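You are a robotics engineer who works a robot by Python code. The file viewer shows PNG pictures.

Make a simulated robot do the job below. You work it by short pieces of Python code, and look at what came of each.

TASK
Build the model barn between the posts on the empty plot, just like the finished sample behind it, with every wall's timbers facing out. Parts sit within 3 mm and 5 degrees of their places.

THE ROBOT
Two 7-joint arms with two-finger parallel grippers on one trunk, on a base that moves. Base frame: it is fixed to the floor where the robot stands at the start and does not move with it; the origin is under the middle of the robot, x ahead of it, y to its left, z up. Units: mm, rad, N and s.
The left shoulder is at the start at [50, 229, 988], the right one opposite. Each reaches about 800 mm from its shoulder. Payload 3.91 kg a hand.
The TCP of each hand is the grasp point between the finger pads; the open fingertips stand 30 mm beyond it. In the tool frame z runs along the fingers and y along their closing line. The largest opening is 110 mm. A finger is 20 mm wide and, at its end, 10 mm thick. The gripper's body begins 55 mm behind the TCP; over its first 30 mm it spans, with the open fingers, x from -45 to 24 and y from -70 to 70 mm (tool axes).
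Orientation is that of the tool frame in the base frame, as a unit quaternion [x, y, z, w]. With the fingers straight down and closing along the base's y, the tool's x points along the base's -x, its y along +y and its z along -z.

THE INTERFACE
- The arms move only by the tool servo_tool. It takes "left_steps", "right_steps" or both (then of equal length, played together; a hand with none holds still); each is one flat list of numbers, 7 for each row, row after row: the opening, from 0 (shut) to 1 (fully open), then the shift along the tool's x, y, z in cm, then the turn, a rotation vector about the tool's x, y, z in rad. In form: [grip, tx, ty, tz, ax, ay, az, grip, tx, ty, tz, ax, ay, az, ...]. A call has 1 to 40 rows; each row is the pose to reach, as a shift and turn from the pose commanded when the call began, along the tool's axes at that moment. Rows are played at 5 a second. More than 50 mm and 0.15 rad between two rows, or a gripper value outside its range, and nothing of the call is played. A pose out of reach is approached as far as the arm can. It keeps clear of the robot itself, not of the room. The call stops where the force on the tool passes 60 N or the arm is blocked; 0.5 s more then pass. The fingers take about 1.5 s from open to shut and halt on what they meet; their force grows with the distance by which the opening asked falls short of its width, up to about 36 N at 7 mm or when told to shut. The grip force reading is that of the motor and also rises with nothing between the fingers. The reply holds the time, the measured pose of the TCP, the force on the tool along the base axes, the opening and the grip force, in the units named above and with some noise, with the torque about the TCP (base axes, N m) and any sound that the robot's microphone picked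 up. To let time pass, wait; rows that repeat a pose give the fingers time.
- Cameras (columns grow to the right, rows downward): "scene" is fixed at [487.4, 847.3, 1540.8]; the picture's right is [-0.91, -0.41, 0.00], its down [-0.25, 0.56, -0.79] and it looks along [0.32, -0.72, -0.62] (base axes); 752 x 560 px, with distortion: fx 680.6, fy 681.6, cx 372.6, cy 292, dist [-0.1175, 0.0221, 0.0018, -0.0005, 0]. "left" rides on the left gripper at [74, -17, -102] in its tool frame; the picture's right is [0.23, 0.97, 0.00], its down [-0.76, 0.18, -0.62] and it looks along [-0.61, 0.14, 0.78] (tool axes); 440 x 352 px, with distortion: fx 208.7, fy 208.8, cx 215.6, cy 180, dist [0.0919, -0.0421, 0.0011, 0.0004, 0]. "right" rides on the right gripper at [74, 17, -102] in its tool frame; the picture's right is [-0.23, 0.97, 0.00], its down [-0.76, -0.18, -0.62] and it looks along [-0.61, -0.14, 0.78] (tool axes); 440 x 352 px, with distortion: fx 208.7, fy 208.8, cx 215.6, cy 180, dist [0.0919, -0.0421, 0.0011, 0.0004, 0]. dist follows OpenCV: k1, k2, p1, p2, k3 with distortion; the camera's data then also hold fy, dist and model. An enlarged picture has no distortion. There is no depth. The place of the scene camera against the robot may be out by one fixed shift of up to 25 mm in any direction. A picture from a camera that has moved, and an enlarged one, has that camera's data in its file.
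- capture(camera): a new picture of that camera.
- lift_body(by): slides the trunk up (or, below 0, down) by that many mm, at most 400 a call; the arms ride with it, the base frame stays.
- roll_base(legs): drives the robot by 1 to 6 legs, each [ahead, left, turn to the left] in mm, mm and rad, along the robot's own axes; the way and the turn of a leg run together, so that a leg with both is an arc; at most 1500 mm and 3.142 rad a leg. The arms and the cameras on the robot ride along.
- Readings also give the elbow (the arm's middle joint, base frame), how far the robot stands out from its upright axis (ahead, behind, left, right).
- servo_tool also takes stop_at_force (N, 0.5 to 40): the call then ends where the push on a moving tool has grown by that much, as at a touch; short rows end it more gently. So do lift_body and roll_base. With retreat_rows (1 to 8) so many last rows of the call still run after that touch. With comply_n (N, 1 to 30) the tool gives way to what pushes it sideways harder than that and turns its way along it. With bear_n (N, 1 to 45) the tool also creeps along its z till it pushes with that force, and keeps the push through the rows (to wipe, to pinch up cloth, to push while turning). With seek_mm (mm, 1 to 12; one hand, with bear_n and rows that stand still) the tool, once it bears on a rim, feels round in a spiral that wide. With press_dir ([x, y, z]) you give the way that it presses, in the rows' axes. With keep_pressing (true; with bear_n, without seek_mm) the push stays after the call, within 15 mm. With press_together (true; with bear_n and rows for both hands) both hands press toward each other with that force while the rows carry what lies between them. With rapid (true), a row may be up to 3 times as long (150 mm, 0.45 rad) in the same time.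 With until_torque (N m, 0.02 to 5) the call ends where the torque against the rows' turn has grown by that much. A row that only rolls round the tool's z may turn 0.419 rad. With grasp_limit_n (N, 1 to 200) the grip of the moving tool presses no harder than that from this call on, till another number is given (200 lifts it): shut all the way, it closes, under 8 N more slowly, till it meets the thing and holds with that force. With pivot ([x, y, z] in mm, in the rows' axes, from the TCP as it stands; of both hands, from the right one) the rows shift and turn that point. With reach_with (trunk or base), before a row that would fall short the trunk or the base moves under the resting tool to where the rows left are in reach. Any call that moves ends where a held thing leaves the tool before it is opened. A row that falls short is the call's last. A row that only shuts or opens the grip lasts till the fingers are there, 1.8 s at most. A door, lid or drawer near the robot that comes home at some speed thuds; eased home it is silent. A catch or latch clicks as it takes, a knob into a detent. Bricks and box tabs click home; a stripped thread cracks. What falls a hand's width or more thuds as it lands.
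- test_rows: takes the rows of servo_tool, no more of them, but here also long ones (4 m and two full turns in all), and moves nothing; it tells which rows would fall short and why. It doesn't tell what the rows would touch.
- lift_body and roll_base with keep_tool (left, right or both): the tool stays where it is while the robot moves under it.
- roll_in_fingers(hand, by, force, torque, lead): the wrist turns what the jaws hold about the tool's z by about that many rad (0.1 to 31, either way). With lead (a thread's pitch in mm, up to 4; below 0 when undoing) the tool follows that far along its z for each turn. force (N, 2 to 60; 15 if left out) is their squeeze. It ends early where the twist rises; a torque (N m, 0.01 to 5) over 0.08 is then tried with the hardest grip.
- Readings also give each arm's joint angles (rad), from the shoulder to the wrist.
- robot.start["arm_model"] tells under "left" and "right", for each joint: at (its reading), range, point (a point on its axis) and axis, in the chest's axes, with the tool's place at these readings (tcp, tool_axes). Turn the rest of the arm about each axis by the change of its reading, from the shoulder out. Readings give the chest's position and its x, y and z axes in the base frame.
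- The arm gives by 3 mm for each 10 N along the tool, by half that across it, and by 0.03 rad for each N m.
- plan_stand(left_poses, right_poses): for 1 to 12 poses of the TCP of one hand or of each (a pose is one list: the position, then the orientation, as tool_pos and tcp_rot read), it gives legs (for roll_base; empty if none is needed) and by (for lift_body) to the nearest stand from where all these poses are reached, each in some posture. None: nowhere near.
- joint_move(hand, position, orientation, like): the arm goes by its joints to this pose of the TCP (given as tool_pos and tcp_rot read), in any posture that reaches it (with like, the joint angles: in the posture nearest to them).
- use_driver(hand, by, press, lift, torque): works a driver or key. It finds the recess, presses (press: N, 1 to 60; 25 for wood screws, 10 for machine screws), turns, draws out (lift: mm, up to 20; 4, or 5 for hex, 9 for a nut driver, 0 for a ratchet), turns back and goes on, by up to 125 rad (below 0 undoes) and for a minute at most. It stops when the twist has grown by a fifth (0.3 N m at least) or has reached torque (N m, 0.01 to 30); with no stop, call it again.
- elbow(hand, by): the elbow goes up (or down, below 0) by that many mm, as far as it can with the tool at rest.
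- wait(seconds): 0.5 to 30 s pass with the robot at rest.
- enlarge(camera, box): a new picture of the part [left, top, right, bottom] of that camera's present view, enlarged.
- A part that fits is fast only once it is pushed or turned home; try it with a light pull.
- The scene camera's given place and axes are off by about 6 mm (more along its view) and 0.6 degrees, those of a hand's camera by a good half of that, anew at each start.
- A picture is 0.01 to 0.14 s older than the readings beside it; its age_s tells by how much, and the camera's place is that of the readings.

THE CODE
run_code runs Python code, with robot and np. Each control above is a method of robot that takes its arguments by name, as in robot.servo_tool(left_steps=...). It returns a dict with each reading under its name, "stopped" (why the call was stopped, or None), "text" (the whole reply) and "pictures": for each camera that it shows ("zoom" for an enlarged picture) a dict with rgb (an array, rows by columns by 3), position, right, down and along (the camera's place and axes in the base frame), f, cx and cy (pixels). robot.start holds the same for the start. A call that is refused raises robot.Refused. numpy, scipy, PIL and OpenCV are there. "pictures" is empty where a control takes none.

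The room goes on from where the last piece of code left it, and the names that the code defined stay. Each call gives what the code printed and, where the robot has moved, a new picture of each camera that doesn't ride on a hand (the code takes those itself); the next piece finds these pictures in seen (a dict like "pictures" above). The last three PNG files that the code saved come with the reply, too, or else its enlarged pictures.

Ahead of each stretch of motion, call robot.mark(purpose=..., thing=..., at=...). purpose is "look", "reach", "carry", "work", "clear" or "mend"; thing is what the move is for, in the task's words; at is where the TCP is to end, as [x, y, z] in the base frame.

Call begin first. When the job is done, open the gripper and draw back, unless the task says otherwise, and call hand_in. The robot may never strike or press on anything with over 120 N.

Request:
begin()

```text
The code runs in /workdir/runs/start0.
t: 0.0
left_tool_pos: [387.9, 250.5, 1102.8]
left_tcp_rot: [0.001, 1.0, 0.0, 0.001]
left_contact_force: [0.8, 0.0, -0.9]
left_torque: [0.02, 0.02, 0.01]
left_finger_gap: 110.0
left_grip_force: 0.1
left_joint angles: [2.443, 0.813, -1.766, 1.585, -0.946, 1.998, -2.29]
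left_elbow: [199.4, 441.9, 1160.9]
right_tool_pos: [277.8, -76.2, 1090.3]
right_tcp_rot: [0.0, 1.0, 0.0, 0.0]
right_contact_force: [0.2, -0.6, -0.2]
right_torque: [0.02, 0.03, -0.03]
right_finger_gap: 110.1
right_grip_force: 0.0
right_joint angles: [2.829, 0.443, -1.986, 1.84, -0.463, 1.581, -1.995]
right_elbow: [144.4, -341.9, 1258.1]
trunk travel left (down, up): [-208.0, 295.0]
robot x, y, heading: [-1.3, 1.2, -0.0]
stands out: [436.0, 295.0, 508.0, 411.0]
chest position: [-0.1, 0.1, 987.2]
chest axes: [[1.0, 0.0, 0.0], [0.0, 1.0, 0.0], [0.0, 0.0, 1.0]]
at 0 s; pictures: scene
```

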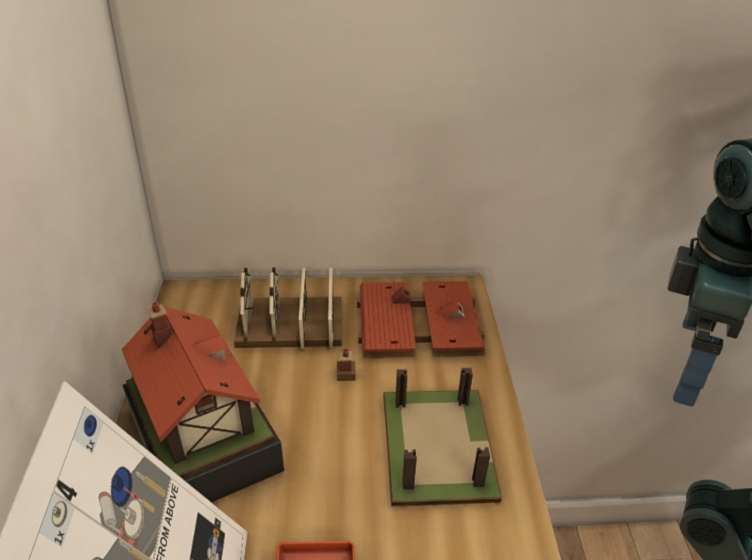

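```python
from PIL import Image
import cv2
print(robot.start.keys())
print(robot.start['arm_model'])
sc=robot.start['pictures']['scene']
print({k:v for k,v in sc.items() if k!='rgb'})
def save(p,name,scale=1):
    im=Image.fromarray(p['rgb'] if isinstance(p,dict) else p)
    if scale!=1: im=im.resize((int(im.width*scale),int(im.height*scale)),Image.LANCZOS)
    im.save(name)
Z={}
for n,b in [('sample',[110,290,300,510]),('rack',[220,250,380,390]),('roof',[345,265,500,380])]:
    r=robot.enlarge(camera='scene',box=b)
    Z[n]=r['pictures']['zoom']
    print(n,{k:v for k,v in Z[n].items() if k!='rgb'},Z[n]['rgb'].shape)
    save(Z[n],n+'.png')
```

```text
dict_keys(['stopped', 'text', 't', 'left_tool_pos', 'left_tcp_rot', 'left_contact_force', 'left_torque', 'left_finger_gap', 'left_grip_force', 'left_joint angles', 'left_elbow', 'right_tool_pos', 'right_tcp_rot', 'right_contact_force', 'right_torque', 'right_finger_gap', 'right_grip_force', 'right_joint angles', 'right_elbow', 'trunk travel left (down, up)', 'robot x, y, heading', 'stands out', 'chest position', 'chest axes', 'pictures', 'arm_model'])
{'left': {'at': [2.44433, 0.81385, -1.76575, 1.58546, -0.94562, 1.99805, -2.29005], 'range': [[-1.15192, 2.96706], [-0.40143, 2.56563], [-2.56563, 2.56563], [0.03491, 2.51327], [-2.86234, 2.86234], [-2.00713, 2.00713], [-3.00197, 3.00197]], 'point': [[50.0, 164.6, 0.0], [50.0, 229.0, 0.0], [91.0, 296.6, 49.0], [198.8, 440.9, 171.6], [265.4, 389.5, 222.1], [387.8, 249.9, 306.6], [387.8, 249.9, 251.6]], 'axis': [[0.0, -1.0, 0.0], [-0.7666, 0.0, 0.6422], [-0.441, -0.7269, -0.5264], [0.6617, 0.133, -0.7379], [-0.5998, 0.6844, -0.4145], [0.752, 0.6591, -0.0001], [-0.0001, 0.0002, 1.0]], 'slides': [False, False, False, False, False, False, False], 'tcp': [387.8, 249.9, 116.6], 'tool_axes':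 [[-1.0, -0.0003, -0.0001], [-0.0003, 1.0, -0.0002], [0.0001, -0.0002, -1.0]]}, 'right': {'at': [2.82831, 0.44349, -1.98584, 1.83993, -0.46321, 1.58197, -1.99561], 'range': [[-1.15192, 2.96706], [-0.40143, 2.56563], [-2.56563, 2.56563], [0.03491, 2.51327], [-2.86234, 2.86234], [-2.00713, 2.00713], [-3.00197, 3.00197]], 'point': [[50.0, -164.6, 0.0], [50.0, -229.0, 0.0], [75.9, -268.9, 79.9], [146.4, -345.5, 271.4], [194.0, -261.9, 290.4], [278.2, -76.1, 292.8], [278.2, -76.1, 237.8]], 'axis': [[0.0, -1.0, 0.0], [0.9513, 0.0, -0.3081], [0.2783, -0.4291, 0.8593], [-0.8172, 0.3643, 0.4466], [0.4124, 0.9109, 0.0118], [-0.911, 0.4125, -0.0002], [0.0004, 0.0004, -1.0]], 'slides': [False, False, False, False, False, False, False], 'tcp': [278.2, -76.0, 102.8], 'tool_axes': [[-1.0, 0.0004, -0.0004], [0.0004, 1.0, 0.0004], [0.0004, 0.0004, -1.0]]}}
{'position': array([ 487.4,  847.3, 1540.8]), 'right': array([-0.9118, -0.4107,  0.    ]), 'down': array([-0.2538,  0.5633, -0.7863]), 'along': array([ 0.323 , -0.7169, -0.6178]), 'f': 680.6, 'cx': 372.6, 'cy': 292.0, 'fy': 681.6, 'dist': array([-0.1175,  0.0221,  0.0018, -0.0005,  0.    ]), 'model': 'radial', 'age_s': 0.128}
sample {'position': array([ 487.4,  847.3, 1540.8]), 'right': array([-0.9118, -0.4107,  0.    ]), 'down': array([-0.2538,  0.5633, -0.7863]), 'along': array([ 0.323 , -0.7169, -0.6178]), 'f': 1690.1, 'cx': 801.5, 'cy': 5.4, 'age_s': 0.128} (561, 752, 3)
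rack {'position': array([ 487.4,  847.3, 1540.8]), 'right': array([-0.9118, -0.4107,  0.    ]), 'down': array([-0.2538,  0.5633, -0.7863]), 'along': array([ 0.323 , -0.7169, -0.6178]), 'f': 2710.3, 'cx': 667.3, 'cy': 168.3, 'age_s': 0.128} (561, 752, 3)
roof {'position': array([ 487.4,  847.3, 1540.8]), 'right': array([-0.9118, -0.4107,  0.    ]), 'down': array([-0.2538,  0.5633, -0.7863]), 'along': array([ 0.323 , -0.7169, -0.6178]), 'f': 3283.5, 'cx': 133.5, 'cy': 132.8, 'age_s': 0.128} (561, 752, 3)
at 0 s; pictures: sample.png, rack.png, roof.png
```

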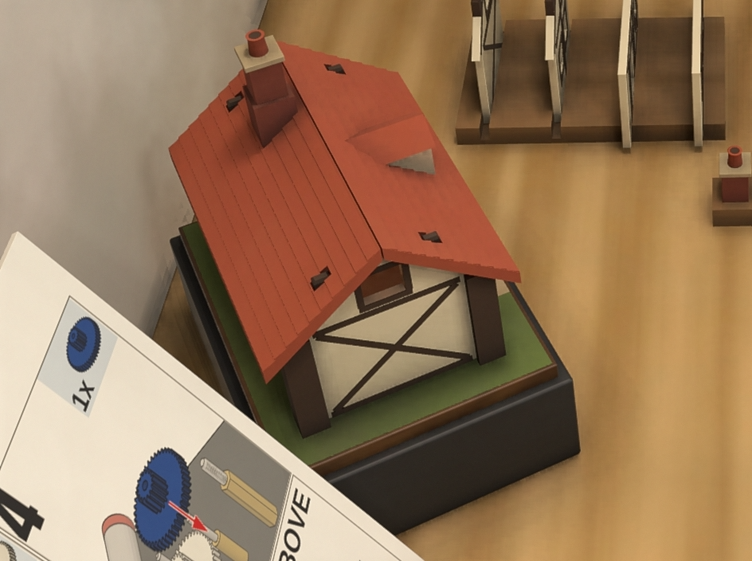

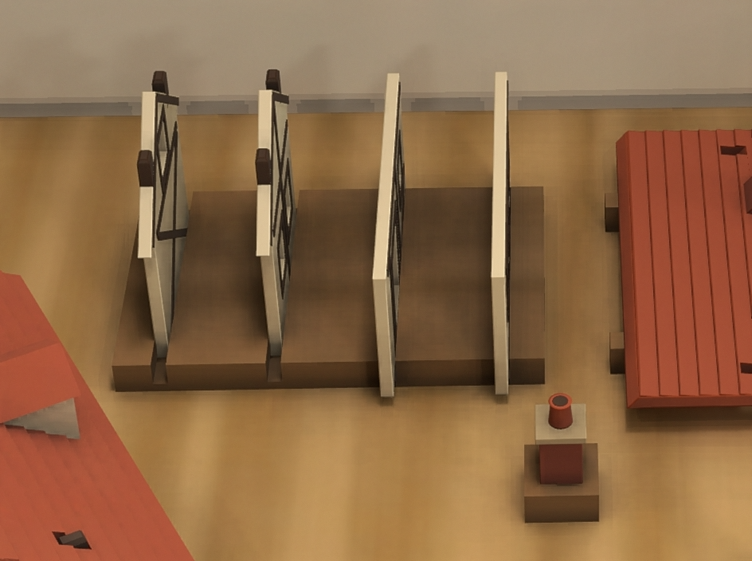

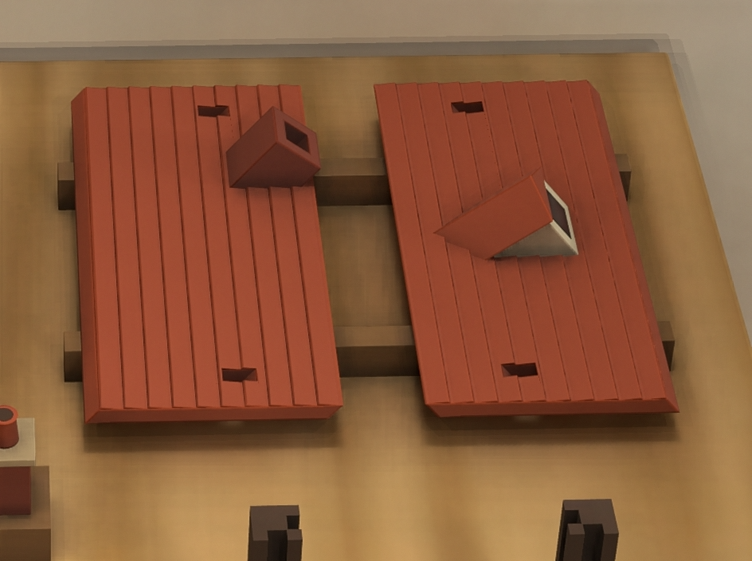

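```python
r=robot.enlarge(camera='scene',box=[365,355,520,515]); Z['plot']=r['pictures']['zoom']; save(Z['plot'],'plot.png')
print({k:v for k,v in Z['plot'].items() if k!='rgb'})
L0=robot.capture(camera='left')['pictures']['left']; R0=robot.capture(camera='right')['pictures']['right']
print({k:v for k,v in L0.items() if k!='rgb'});print({k:v for k,v in R0.items() if k!='rgb'})
save(L0,'l.png',2); save(R0,'r.png',2)
```

```text
{'position': array([ 487.4,  847.3, 1540.8]), 'right': array([-0.9118, -0.4107,  0.    ]), 'down': array([-0.2538,  0.5633, -0.7863]), 'along': array([ 0.323 , -0.7169, -0.6178]), 'f': 2335.3, 'cx': 131.7, 'cy': -216.1, 'age_s': 0.128}
{'position': array([ 315. ,  232. , 1207.6]), 'right': array([-2.257e-01,  9.742e-01,  1.000e-04]), 'down': array([0.7617, 0.1765, 0.6234]), 'along': array([ 0.6073,  0.1408, -0.7818]), 'f': 208.7, 'cx': 215.6, 'cy': 180.0, 'fy': 208.8, 'dist': array([ 0.0919, -0.0421,  0.0011,  0.0004,  0.    ]), 'model': 'radial', 'age_s': 0.136}
{'position': array([ 203.6,  -59.7, 1191.2]), 'right': array([0.2287, 0.9735, 0.0012]), 'down': array([ 0.7606, -0.1794,  0.6239]), 'along': array([ 0.6077, -0.1417, -0.7815]), 'f': 208.7, 'cx': 215.6, 'cy': 180.0, 'fy': 208.8, 'dist': array([ 0.0919, -0.0421,  0.0011,  0.0004,  0.    ]), 'model': 'radial', 'age_s': 0.133}
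at 0 s; pictures: plot.png, l.png, r.png
```

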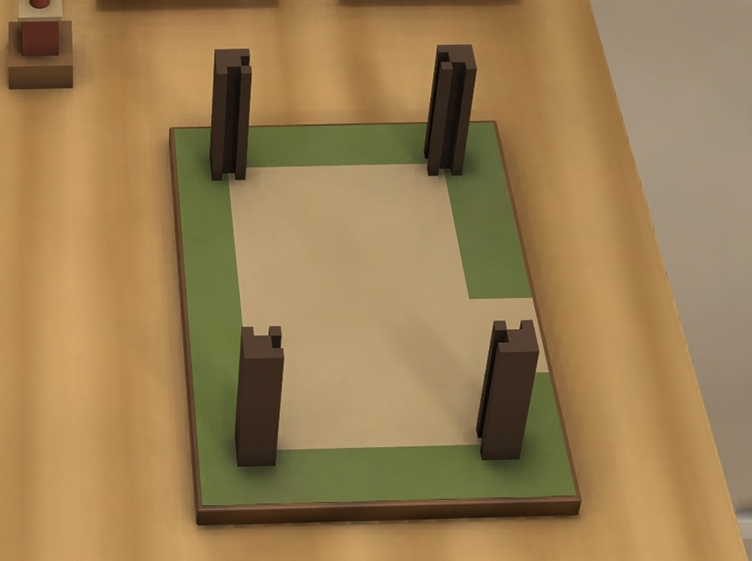

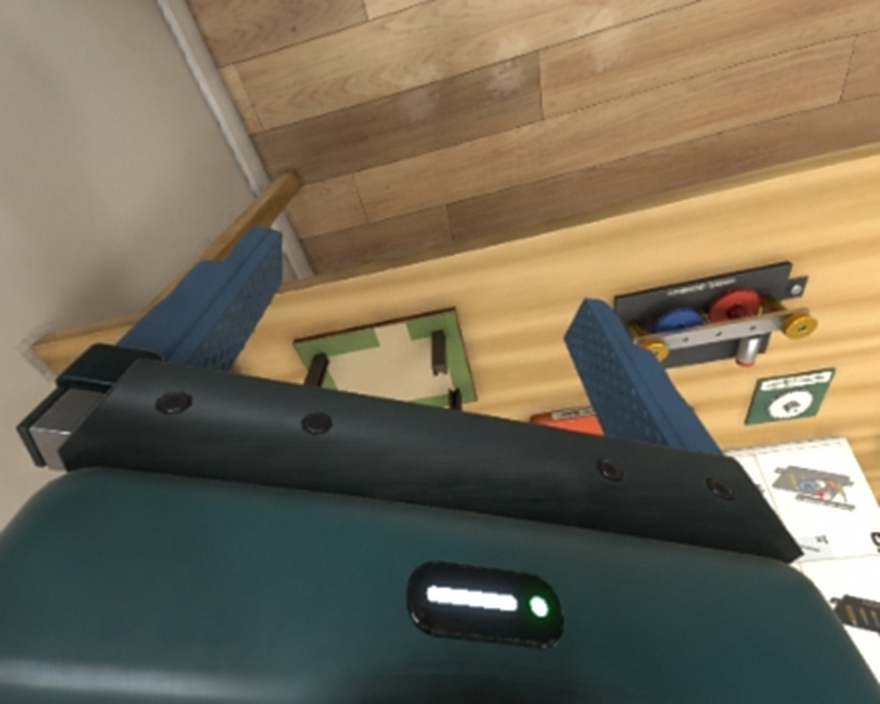

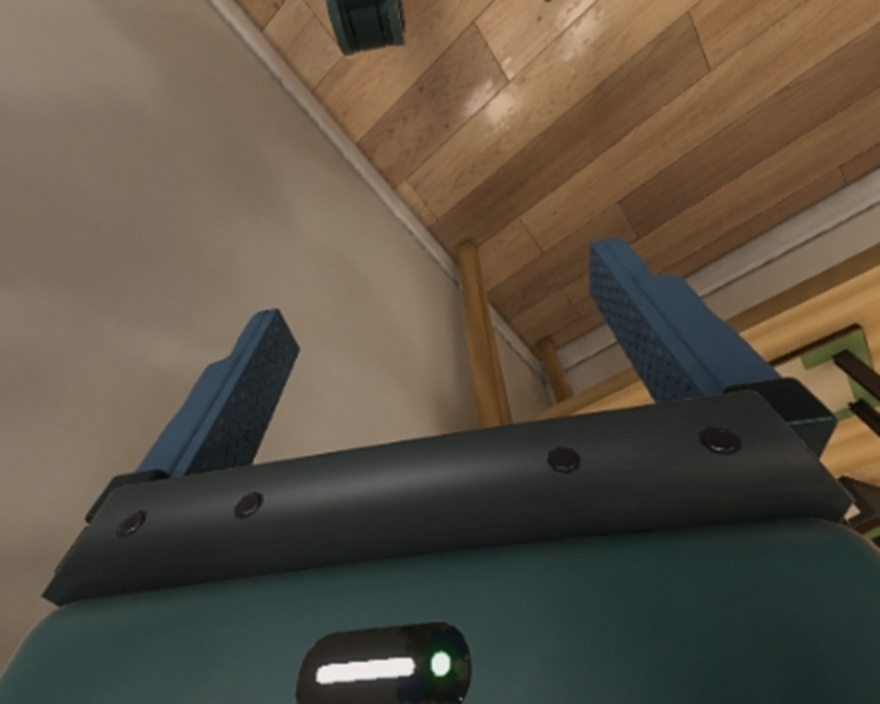

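```python
r=robot.enlarge(camera='left',box=[135,135,255,225]); Z['lplot']=r['pictures']['zoom']; save(Z['lplot'],'lplot.png',2)
print({k:v for k,v in Z['lplot'].items() if k!='rgb'},Z['lplot']['rgb'].shape)
r=robot.enlarge(camera='right',box=[370,145,440,285]); Z['rplot']=r['pictures']['zoom']; save(Z['rplot'],'rplot.png',2)
print({k:v for k,v in Z['rplot'].items() if k!='rgb'},Z['rplot']['rgb'].shape)
save(sc,'scene.png',2)
```

```text
{'position': array([ 315. ,  232. , 1207.6]), 'right': array([-2.257e-01,  9.742e-01,  1.000e-04]), 'down': array([0.7617, 0.1765, 0.6234]), 'along': array([ 0.6073,  0.1408, -0.7818]), 'f': 771.8, 'cx': 294.6, 'cy': 175.4, 'age_s': 0.136} (351, 440, 3)
{'position': array([ 203.6,  -59.7, 1191.2]), 'right': array([0.2287, 0.9735, 0.0012]), 'down': array([ 0.7606, -0.1794,  0.6239]), 'along': array([ 0.6077, -0.1417, -0.7815]), 'f': 546.3, 'cx': -137.0, 'cy': 88.5, 'age_s': 0.133} (351, 440, 3)
at 0 s; pictures: lplot.png, rplot.png, scene.png
```

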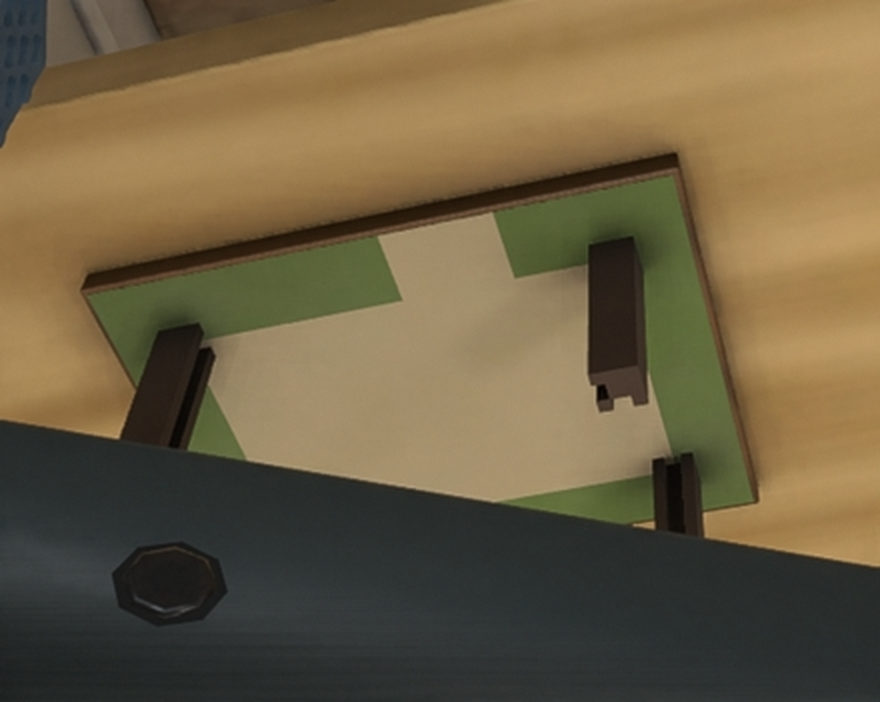

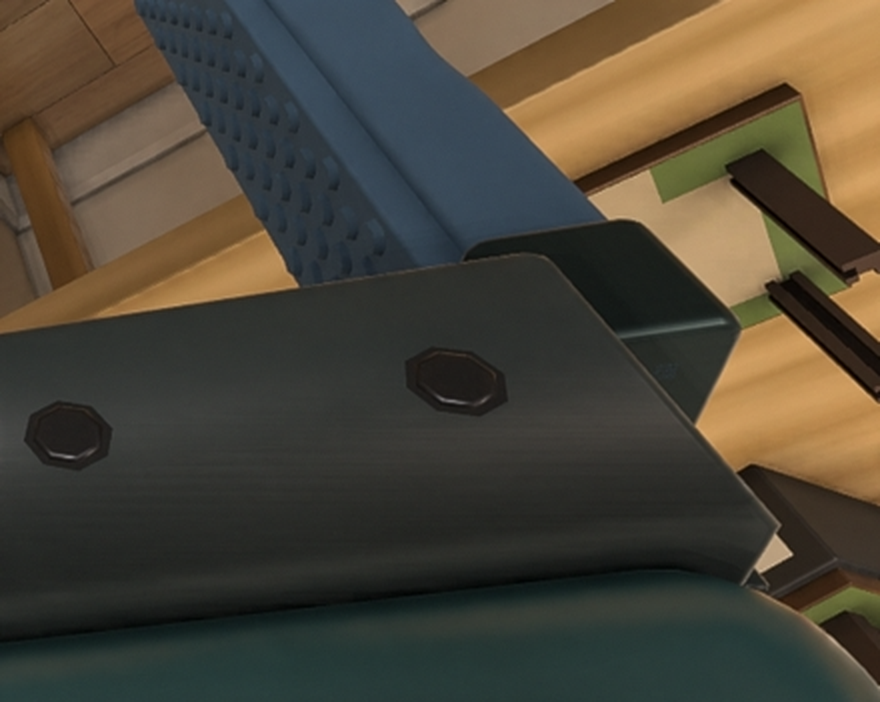

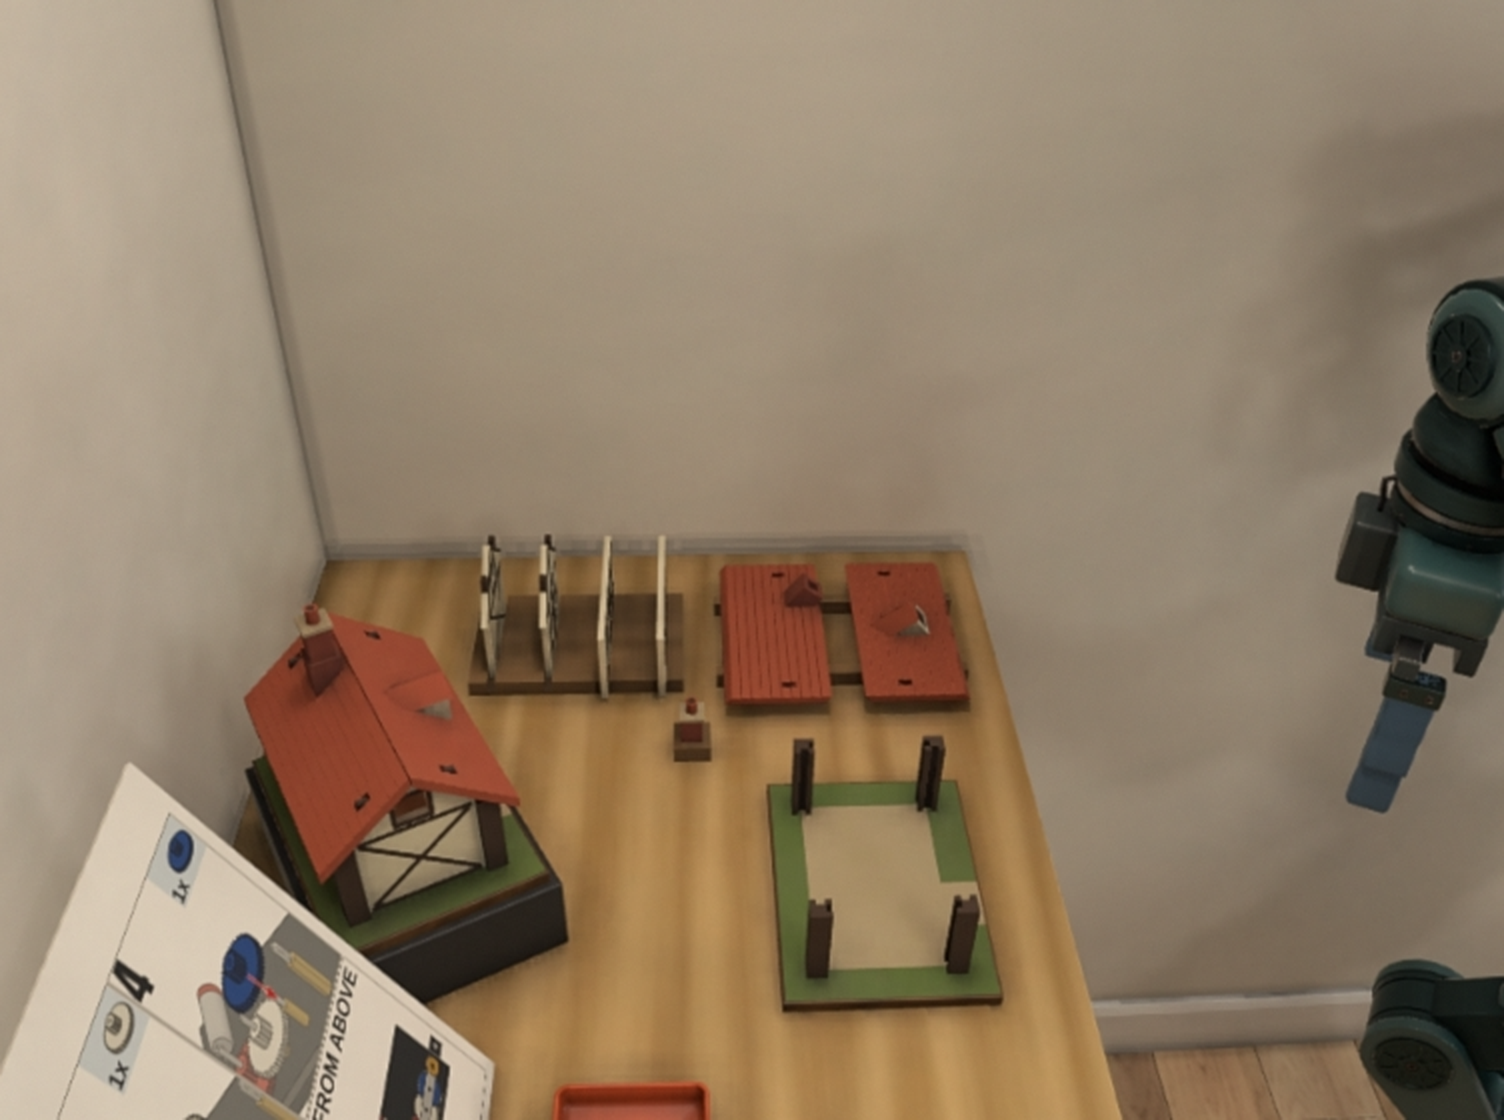

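```python
np.set_printoptions(precision=2,suppress=True,linewidth=160)
from scipy.spatial.transform import Rotation as Rot
from scipy.optimize import least_squares
def camR(p):
    M=np.array([p['right'],p['down'],p['along']],float)
    U,S,Vt=np.linalg.svd(M); return U@Vt
def ray(p,u,v,s=1):
    u=(u+0.5)/s-0.5; v=(v+0.5)/s-0.5
    fy=p.get('fy',p['f'])
    if 'dist' in p and p['dist'] is not None:
        K=np.array([[p['f'],0,p['cx']],[0,fy,p['cy']],[0,0,1]])
        x,y=cv2.undistortPointsIter(np.array([[[u,v]]],float),K,np.array(p['dist'],float),None,None,(3,100,1e-9))[0,0]
    else: x,y=(u-p['cx'])/p['f'],(v-p['cy'])/fy
    d=camR(p).T@np.array([x,y,1.]); return np.array(p['position'],float),d/np.linalg.norm(d)
def proj(p,X,s=1):
    X=np.atleast_2d(np.array(X,float)); c=(X-np.array(p['position']))@camR(p).T
    x=c[:,0]/c[:,2]; y=c[:,1]/c[:,2]
    if 'dist' in p and p['dist'] is not None:
        k1,k2,p1,p2,k3=p['dist']; r2=x*x+y*y; g=1+k1*r2+k2*r2**2+k3*r2**3
        x,y=x*g+2*p1*x*y+p2*(r2+2*x*x), y*g+p1*(r2+2*y*y)+2*p2*x*y
    uv=np.c_[p['f']*x+p['cx'],p.get('fy',p['f'])*y+p['cy']]
    return (uv+0.5)*s-0.5
def tri(*rays):
    A=np.zeros((3,3));b=np.zeros(3)
    for o,d in rays:
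        M=np.eye(3)-np.outer(d,d);A+=M;b+=M@o
    X=np.linalg.solve(A,b)
    return X,np.array([np.linalg.norm(np.cross(X-o,d)) for o,d in rays])
def onz(r,z):
    o,d=r; return o+d*(z-o[2])/d[2]
P=Z['plot'];LP=Z['lplot'];RP=Z['rplot']
print('FL corner',tri(ray(P,580,496),ray(LP,679,168,2),ray(RP,802,94,2)))
print('FL corner l-r',tri(ray(LP,679,168,2),ray(RP,802,94,2)))
print('FR corner',tri(ray(P,496,121),ray(LP,81,290,2)))
print('BL corner',tri(ray(P,197,506),ray(LP,759,502,2)))
print('path1',tri(ray(P,469,298),ray(LP,402,300,2)))
print('post FL top outer',tri(ray(P,538,351),ray(LP,640,366,2)))
print('post FL bot outer',tri(ray(P,520,458),ray(LP,634,237,2),ray(RP,763,149,2)))
```

```text
FL corner (array([549.26, 315.2 , 814.35]), array([3.45, 3.09, 5.05]))
FL corner l-r (array([545.43, 310.57, 821.79]), array([3.08, 3.08]))
FR corner (array([634.59, 141.34, 807.01]), array([3.58, 3.58]))
BL corner (array([673.67, 377.51, 812.44]), array([1.17, 1.17]))
path1 (array([614.76, 241.43, 809.04]), array([2.63, 2.63]))
post FL top outer (array([573.93, 307.82, 873.55]), array([2.23, 2.23]))
post FL bot outer (array([574.94, 308.14, 815.56]), array([4.83, 2.86, 5.77]))
at 0 s; pictures: none, as the robot has not moved
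```

```python
zp=812
c=[onz(ray(P,*q),zp) for q in [(580,496),(496,121),(169,128),(197,506)]]
for a in c: print(a)
for i in range(4):
    d=c[(i+1)%4]-c[i]; print(np.linalg.norm(d),np.degrees(np.arctan2(d[1],d[0])))
C0=np.mean(c,0); th=np.radians(26)
def T(X): 
    d=np.array(X)-np.r_[C0[:2],0]; return np.array([d[0]*np.cos(th)+d[1]*np.sin(th),-d[0]*np.sin(th)+d[1]*np.cos(th),d[2]])
print('C0',C0)
for n,q in [('post FL bot',(520,458)),('post FL bot2',(482,459)),('post BL',(237,465)),('BL2',(275,465)),('BR',(211,180)),('FR',(462,175))]: print(n,T(onz(ray(P,*q),zp)))
for z in [870,875,880]:
  print(z,[T(onz(ray(P,*q),z)) for q in [(538,351),(242,358),(215,50),(472,45)]])
print('table',[T(onz(ray(sc,*q,2),802)) for q in [(968,552),(326,560),(1115,1100),(240,820)]])
RK=Z['rack']
print('rack base',[T(onz(ray(RK,*q),802)) for q in [(115,390),(545,383)]])
print('chimney stand',[T(onz(ray(RK,*q),802)) for q in [(526,521),(599,520)]])
RF=Z['roof']
for z in [815,820,825]:
  print('roof',z,[T(onz(ray(RF,*q),z)) for q in [(86,88),(301,85),(342,405),(100,408),(374,84),(590,81),(667,399),(427,404)]])
S=Z['sample']
print('plinth',[T(onz(ray(S,*q),802)) for q in [(580,453),(400,534)]])
print('robot',T([0,0,0]), 'ls',T([50,229,988]),'rs',T([50,-229,988]))
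print('wall floor', T(onz(ray(sc,1100,1048,2),0)),T(onz(ray(sc,1360,1040,2),0)))
```

```text
[547.36 317.01 812.  ]
[631.01 150.04 812.  ]
[756.61 211.08 812.  ]
[672.79 378.15 812.  ]
186.75281203699143 -63.39215709063757
139.65070965274785 25.92184740258197
186.9130961317355 116.64402089616564
139.53086834070297 -154.0129351232272
C0 [651.94 264.07 812.  ]
post FL bot [-51.6   76.46 812.  ]
post FL bot2 [-37.5   76.47 812.  ]
post BL [ 53.1   76.32 812.  ]
BL2 [ 39.1   76.75 812.  ]
BR [ 54.67 -63.55 812.  ]
FR [-49.95 -63.13 812.  ]
870 [array([-52.56,  73.25, 870.  ]), array([ 52.73,  73.1 , 870.  ]), array([ 53.26, -81.17, 870.  ]), array([-51.46, -80.85, 870.  ])]
875 [array([-51.36,  77.15, 875.  ]), array([ 53.14,  77.  , 875.  ]), array([ 53.66, -76.12, 875.  ]), array([-50.28, -75.8 , 875.  ])]
880 [array([-50.17,  81.05, 880.  ]), array([ 53.55,  80.9 , 880.  ]), array([ 54.07, -71.07, 880.  ]), array([-49.09, -70.75, 880.  ])]
table [array([-124.43, -385.17,  802.  ]), array([ 459.46, -391.5 ,  802.  ]), array([-128.36,  165.1 ,  802.  ]), array([457.31, -76.95, 802.  ])]
rack base [array([ 304.06, -206.91,  802.  ]), array([ 132.33, -205.78,  802.  ])]
chimney stand [array([ 139.14, -129.15,  802.  ]), array([ 111.52, -128.84,  802.  ])]
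roof 815 [array([  96.07, -353.88,  815.  ]), array([  17.7 , -353.29,  815.  ]), array([  16.5 , -182.39,  815.  ]), array([  94.81, -183.36,  815.  ]), array([  -8.95, -353.08,  815.  ]), array([ -87.94, -352.48,  815.  ]), array([ -89.09, -182.02,  815.  ]), array([ -11.05, -182.02,  815.  ])]
roof 820 [array([  96.15, -347.34,  820.  ]), array([  18.32, -346.75,  820.  ]), array([  17.13, -177.03,  820.  ]), array([  94.9 , -177.99,  820.  ]), array([  -8.15, -346.54,  820.  ]), array([ -86.59, -345.94,  820.  ]), array([ -87.73, -176.65,  820.  ]), array([ -10.23, -176.66,  820.  ])]
roof 825 [array([  96.23, -340.79,  825.  ]), array([  18.94, -340.21,  825.  ]), array([  17.75, -171.66,  825.  ]), array([  94.99, -172.62,  825.  ]), array([  -7.34, -340.  ,  825.  ]), array([ -85.24, -339.41,  825.  ]), array([ -86.37, -171.29,  825.  ]), array([  -9.41, -171.3 ,  825.  ])]
plinth [array([207.94,  36.11, 802.  ]), array([295.4 ,  83.09, 802.  ])]
robot [-701.72   48.45    0.  ] ls [-556.39  232.35  988.  ] rs [-757.17 -179.29  988.  ]
wall floor [-382.22 -378.89    0.  ] [-733.3  -369.42    0.  ]
at 0 s; pictures: none, as the robot has not moved
```

```python
def zoom(cam,cx,cy,w,name=None,s=2):
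    asp=560/752 if cam=='scene' else 352/440
    h=w*asp
    p=robot.enlarge(camera=cam,box=[int(round(cx-w/2)),int(round(cy-h/2)),int(round(cx+w/2)),int(round(cy+h/2))])['pictures']['zoom']
    if name: save(p,name+'.png',s)
    return p
Z['postN']=zoom('scene',445,468,110,'postN')
Z['postF']=zoom('scene',434,390,100,'postF')
Z['rack2']=zoom('scene',288,308,124,'rack2')
for n in ['postN','postF','rack2']: print(n,Z[n]['f'],Z[n]['cx'],Z[n]['cy'])
```

```text
postN 4513.4 -111.1 -897.4
postF 5074.6 -85.0 -452.8
rack2 4100.9 888.1 183.8
at 0 s; pictures: postN.png, postF.png, rack2.png
```

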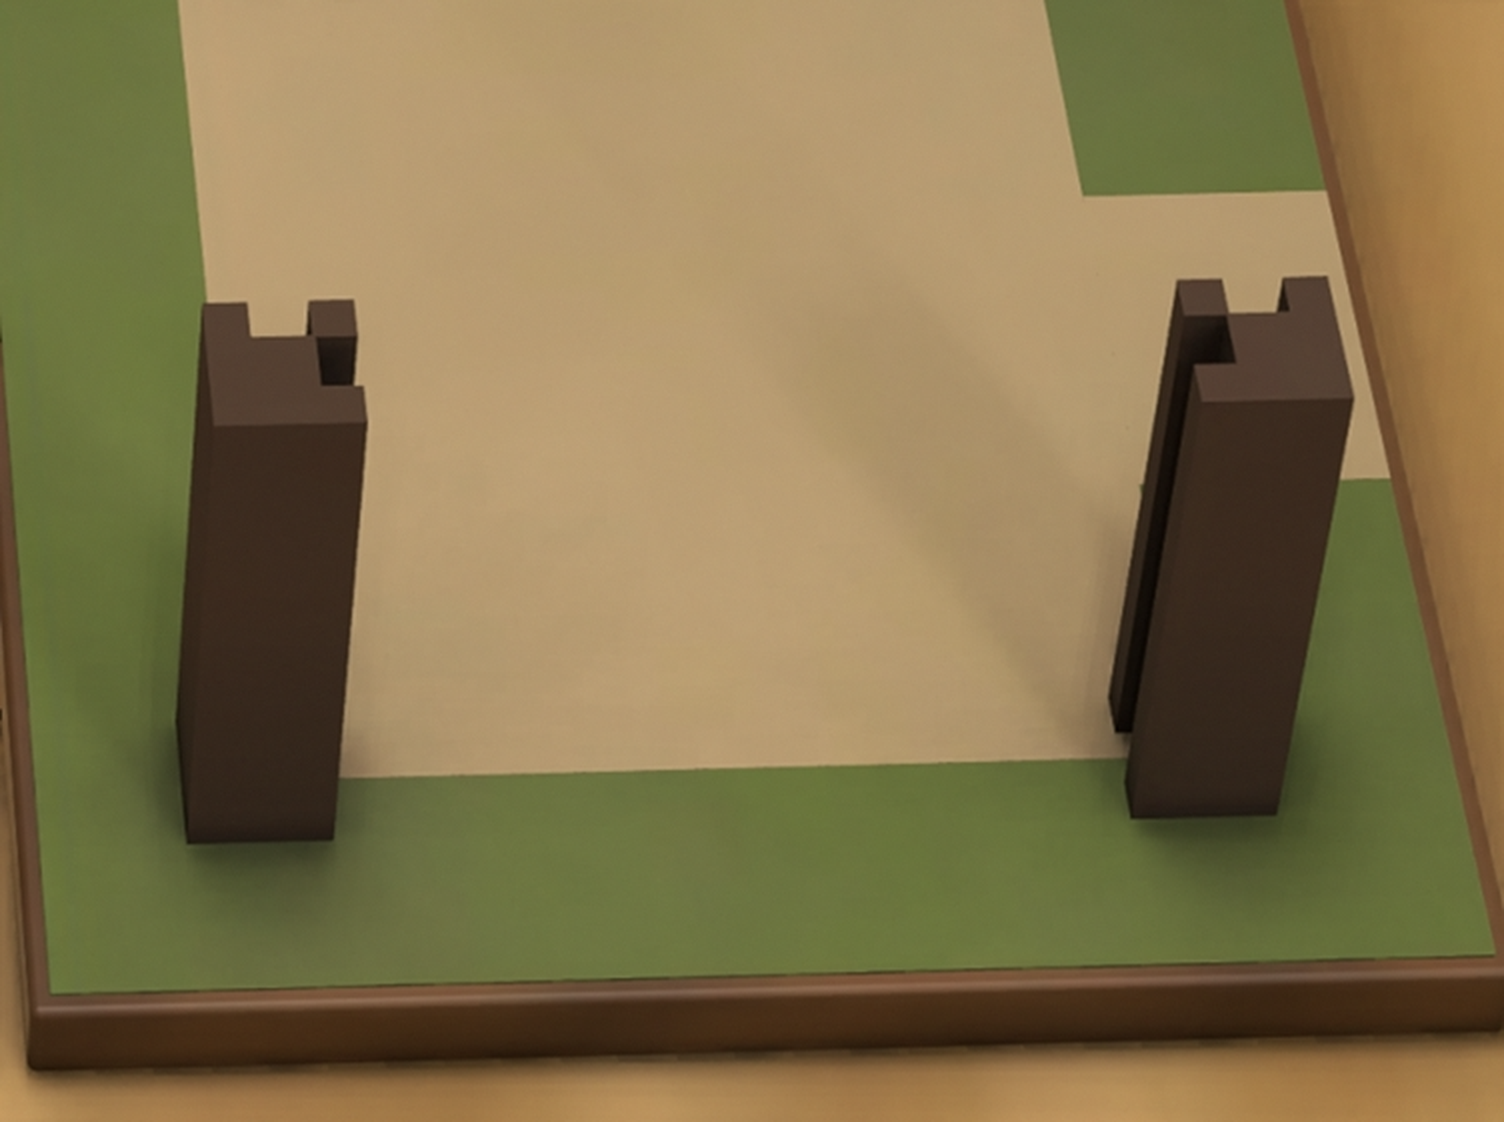

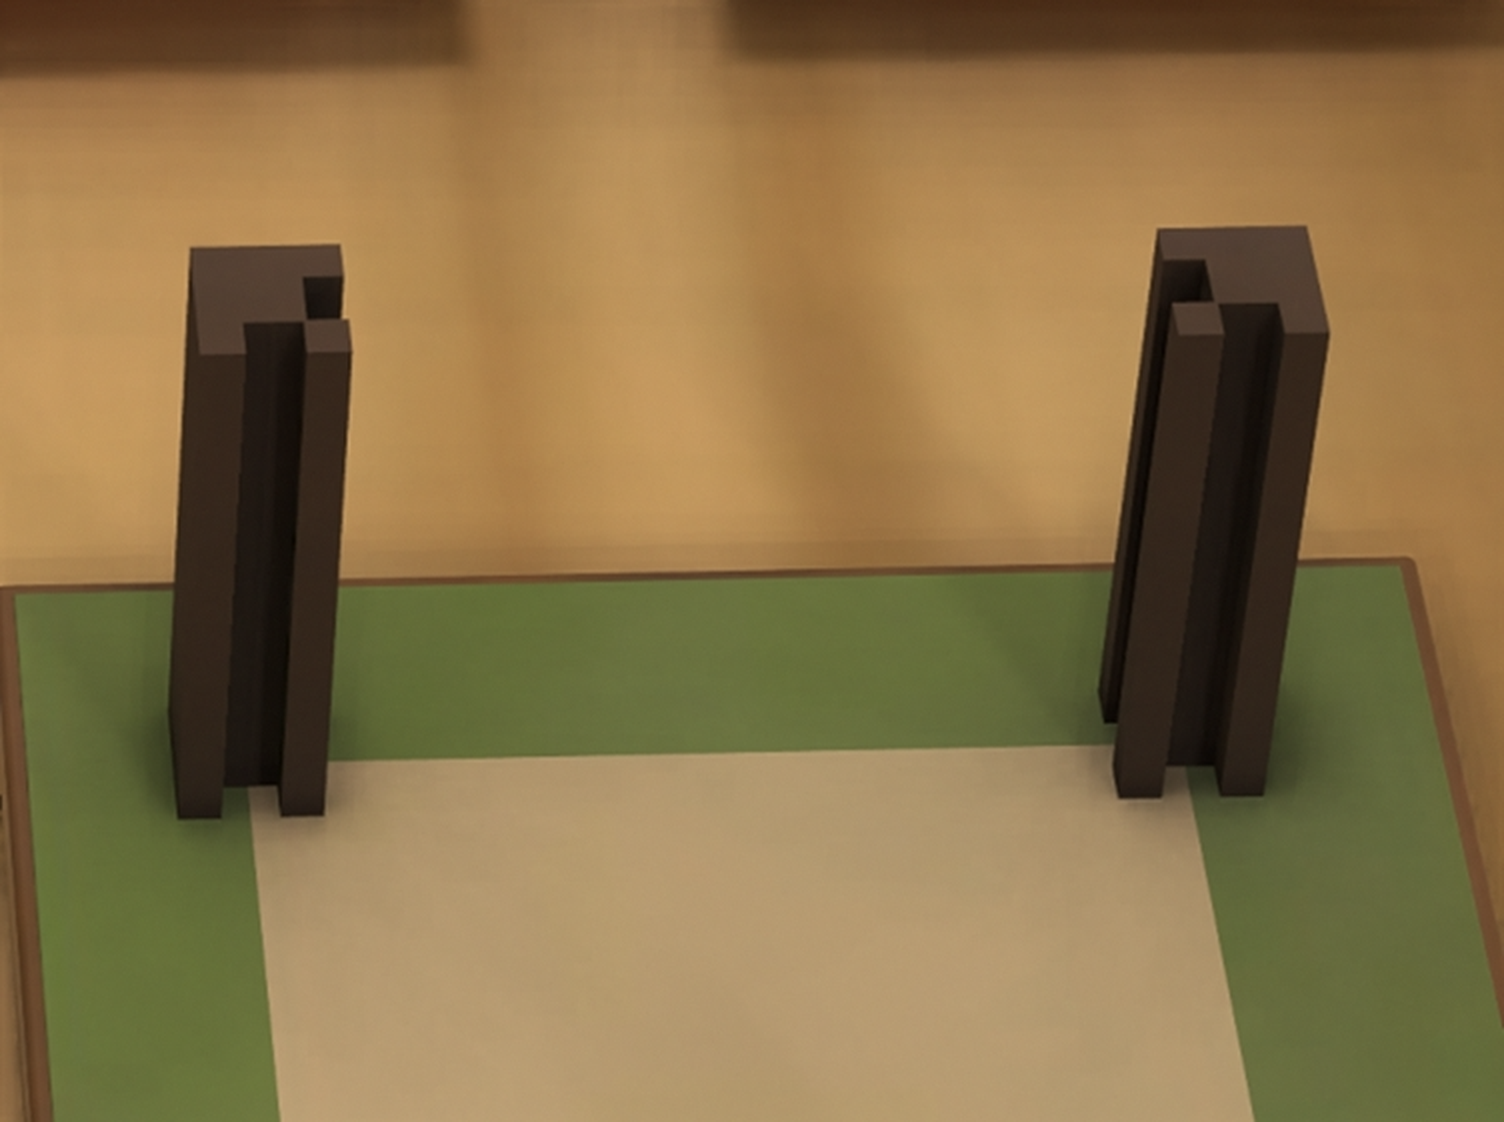

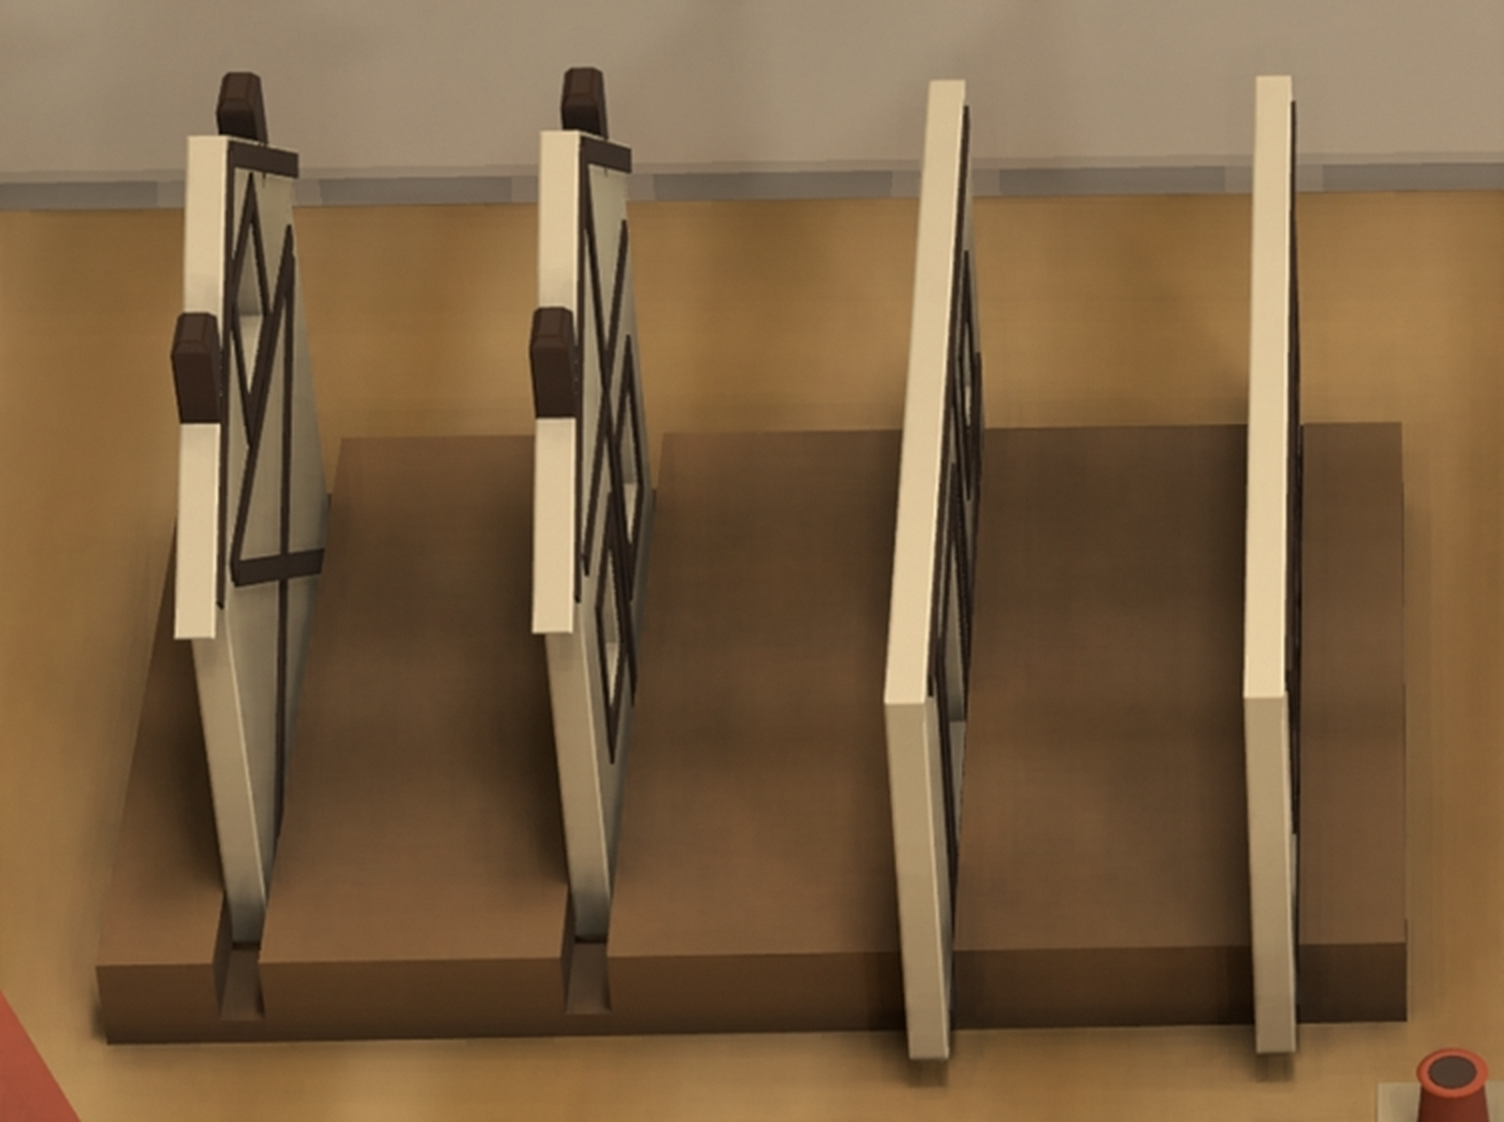

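```python
import time
AM=robot.start['arm_model']
def fk(q,side='right'):
    m=AM[side]; R=np.eye(3); t=np.zeros(3); pts=[];axs=[]
    for i in range(7):
        a=np.array(m['axis'][i]);a=a/np.linalg.norm(a);p=np.array(m['point'][i])
        pts.append(R@p+t);axs.append(R@a)
        Ri=Rot.from_rotvec(a*(q[i]-m['at'][i])).as_matrix()
        t=R@(p-Ri@p)+t; R=R@Ri
    return R@np.array(m['tcp'])+t, R@np.array(m['tool_axes']).T, np.array(pts),np.array(axs)
def Rz(a): return Rot.from_euler('z',a,degrees=True).as_matrix()
def Ry(a): return Rot.from_euler('y',a,degrees=True).as_matrix()
def Rx(a): return Rot.from_euler('x',a,degrees=True).as_matrix()
def toolR(yaw,tilt=0):
    # table axes: tool x points along yaw, z down; tilt about v (>0: body leans to +u)
    return Ry(tilt)@Rz(yaw)@np.diag([1,-1,-1.])
rng_=np.array(AM['right']['range'])
def ik_all(p,R,side='right',n=36):
    # analytic-ish: for every swivel angle solve joints
    m=AM[side]; S=np.array(m['point'][1]); W=p-190*R[:,2]
    l1=np.linalg.norm(np.array(m['point'][3])-S); l2=np.linalg.norm(np.array(m['point'][5])-np.array(m['point'][3]))
    d=np.linalg.norm(W-S)
    if d>l1+l2-1: return []
    e=(W-S)/d; a=(l1*l1-l2*l2+d*d)/(2*d); r=np.sqrt(l1*l1-a*a)
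    up=np.array([0,0,1.])-e*e[2]; up/=np.linalg.norm(up); out=np.cross(e,up)
    res=[]
    for sw in np.arange(-30,151,15):
        E=S+a*e+r*(np.cos(np.radians(sw))*up+np.sin(np.radians(sw))*out)
        res.append((sw,E))
    return res
def ik(p,R,q0,E=None,side='right',it=60):
    q=np.array(q0,float)
    for k in range(it):
        pp,RR,pts,axs=fk(q,side)
        e=np.r_[(p-pp)/200,Rot.from_matrix(R@RR.T).as_rotvec()]
        J=np.r_[np.cross(axs,pp-pts).T/200,axs.T]
        if E is not None:
            Je=np.cross(axs,pts[3]-pts).T/200; Je[:,3:]=0
            J=np.r_[J,0.3*Je]; e=np.r_[e,0.3*(E-pts[3])/200]
        dq=np.linalg.solve(J.T@J+1e-3*np.eye(7),J.T@e)
        dq*=min(1,0.4/max(1e-9,np.abs(dq).max())); q+=dq
        if np.abs(dq).max()<1e-4: break
    return q,np.linalg.norm(e)
poses={'A':([287,-262,915],90,0),'Aup':([287,-262,960],90,0),'D':([149,-262,875],90,0),'D-':([149,-262,875],-90,0),
'front':([-45,0,885],90,0),'front-':([-45,0,885],-90,0),'back':([45,0,885],-90,0),'Lg':([0,69,920],0,0),'Rg':([0,-69,920],180,0),
'dorm':([-55,-265,850],0,0),'dormP':([-50,0,920],0,-35),'sock':([20,-315,850],0,-35),'sockP':([15,-50,940],0,0),'chim':([125,-143,860],0,0)}
def evalstand(ru,rv,hd,cz,show=True):
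    Rb=Rz(hd); o=np.array([ru,rv,cz])
    for n,(p,yaw,tilt) in poses.items():
        pc=Rb.T@(np.array(p)-o); Rc=Rb.T@toolR(yaw,tilt)
        s=''
        q=np.array(AM['right']['at']); q[6]=0
        for sw,E in ik_all(pc,Rc):
            q,e=ik(pc,Rc,q,E)
            qq=(q+np.pi)%(2*np.pi)-np.pi
            mg=min((qq-rng_[:,0]).min(),(rng_[:,1]-qq).min())
            Ew=Rb@E+o
            if mg>0 and e<0.05: s+=f' {sw}:{mg:.2f}/{Ew[1]:.0f}'
        print(n,round(np.linalg.norm(pc-190*Rc[:,2]-np.array([50,-229,0]))),s)
evalstand(-412,120,25,1050)
print()
evalstand(-320,150,0,1050)
```

```text
A 593  -30:0.22/-129 -15:0.01/-145 60:0.12/-226 75:0.43/-233 90:0.35/-236 105:0.27/-235 120:0.19/-228 135:0.12/-217 150:0.07/-203
Aup 599  -30:0.26/-134 -15:0.04/-147 60:0.09/-215 75:0.34/-221 90:0.28/-224 105:0.20/-223 120:0.14/-218 135:0.08/-210 150:0.03/-198
D 463  -30:0.38/-74 -15:0.25/-117 0:0.13/-164 15:0.02/-211 105:0.23/-343 120:0.05/-325
D- 463  -30:0.38/-74 -15:0.25/-117 0:0.13/-164 15:0.02/-211 105:0.23/-343 120:0.05/-325
front 236  75:0.03/-293 90:0.03/-300 105:0.03/-288
front- 236 
back 323  75:0.14/-278 90:0.11/-285 105:0.11/-275
Lg 308  60:0.14/-210 75:0.30/-228 90:0.30/-230 105:0.12/-216
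Rg 277  -30:0.09/69
dorm 293  -30:0.24/-80 -15:0.24/-128 0:0.03/-179
dormP 132 
sock 311  -30:0.31/-147 -15:0.24/-188 120:0.23/-317 135:0.31/-287 150:0.24/-250
sockP 296  -30:0.07/72 90:0.23/-324 105:0.09/-314
chim 402  -30:0.22/7 -15:0.07/-48 90:0.44/-332 105:0.23/-324 120:0.02/-302

A 589  -30:0.04/-131 45:0.06/-226 60:0.35/-238 75:0.44/-247 90:0.35/-250 105:0.26/-248 120:0.18/-241 135:0.11/-229 150:0.05/-213
Aup 595  -30:0.06/-135 45:0.05/-217 60:0.34/-228 75:0.35/-236 90:0.28/-239 105:0.20/-238 120:0.12/-232 135:0.06/-222 150:0.01/-209
D 457  -30:0.09/-78 75:0.37/-352 90:0.41/-359 105:0.23/-353 120:0.04/-335
D- 457  -30:0.09/-78 75:0.37/-352 90:0.41/-359 105:0.23/-353 120:0.04/-335
front 240  45:0.05/-230 60:0.05/-270 75:0.05/-294 90:0.05/-300 105:0.05/-289
front- 240  45:0.01/-230
back 326  45:0.12/-218 60:0.18/-257 75:0.11/-281 90:0.08/-288 105:0.08/-278
Lg 314  15:0.03/-83 30:0.17/-136 45:0.32/-180 60:0.32/-212 75:0.32/-229 90:0.32/-230 105:0.12/-216
Rg 277  60:0.11/-310 75:0.18/-337 90:0.18/-346 105:0.12/-336
dorm 284  -30:0.21/-82 -15:0.16/-132 0:0.08/-185 15:0.02/-238 105:0.21/-375
dormP 139 
sock 301  -30:0.27/-151 -15:0.27/-193 0:0.24/-236 15:0.04/-277 105:0.07/-353
sockP 297  60:0.22/-297 75:0.26/-322 90:0.26/-329 105:0.09/-318
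chim 400  60:0.11/-310 75:0.49/-333 90:0.44/-340 105:0.23/-333 120:0.02/-310
at 0 s; pictures: none, as the robot has not moved
```

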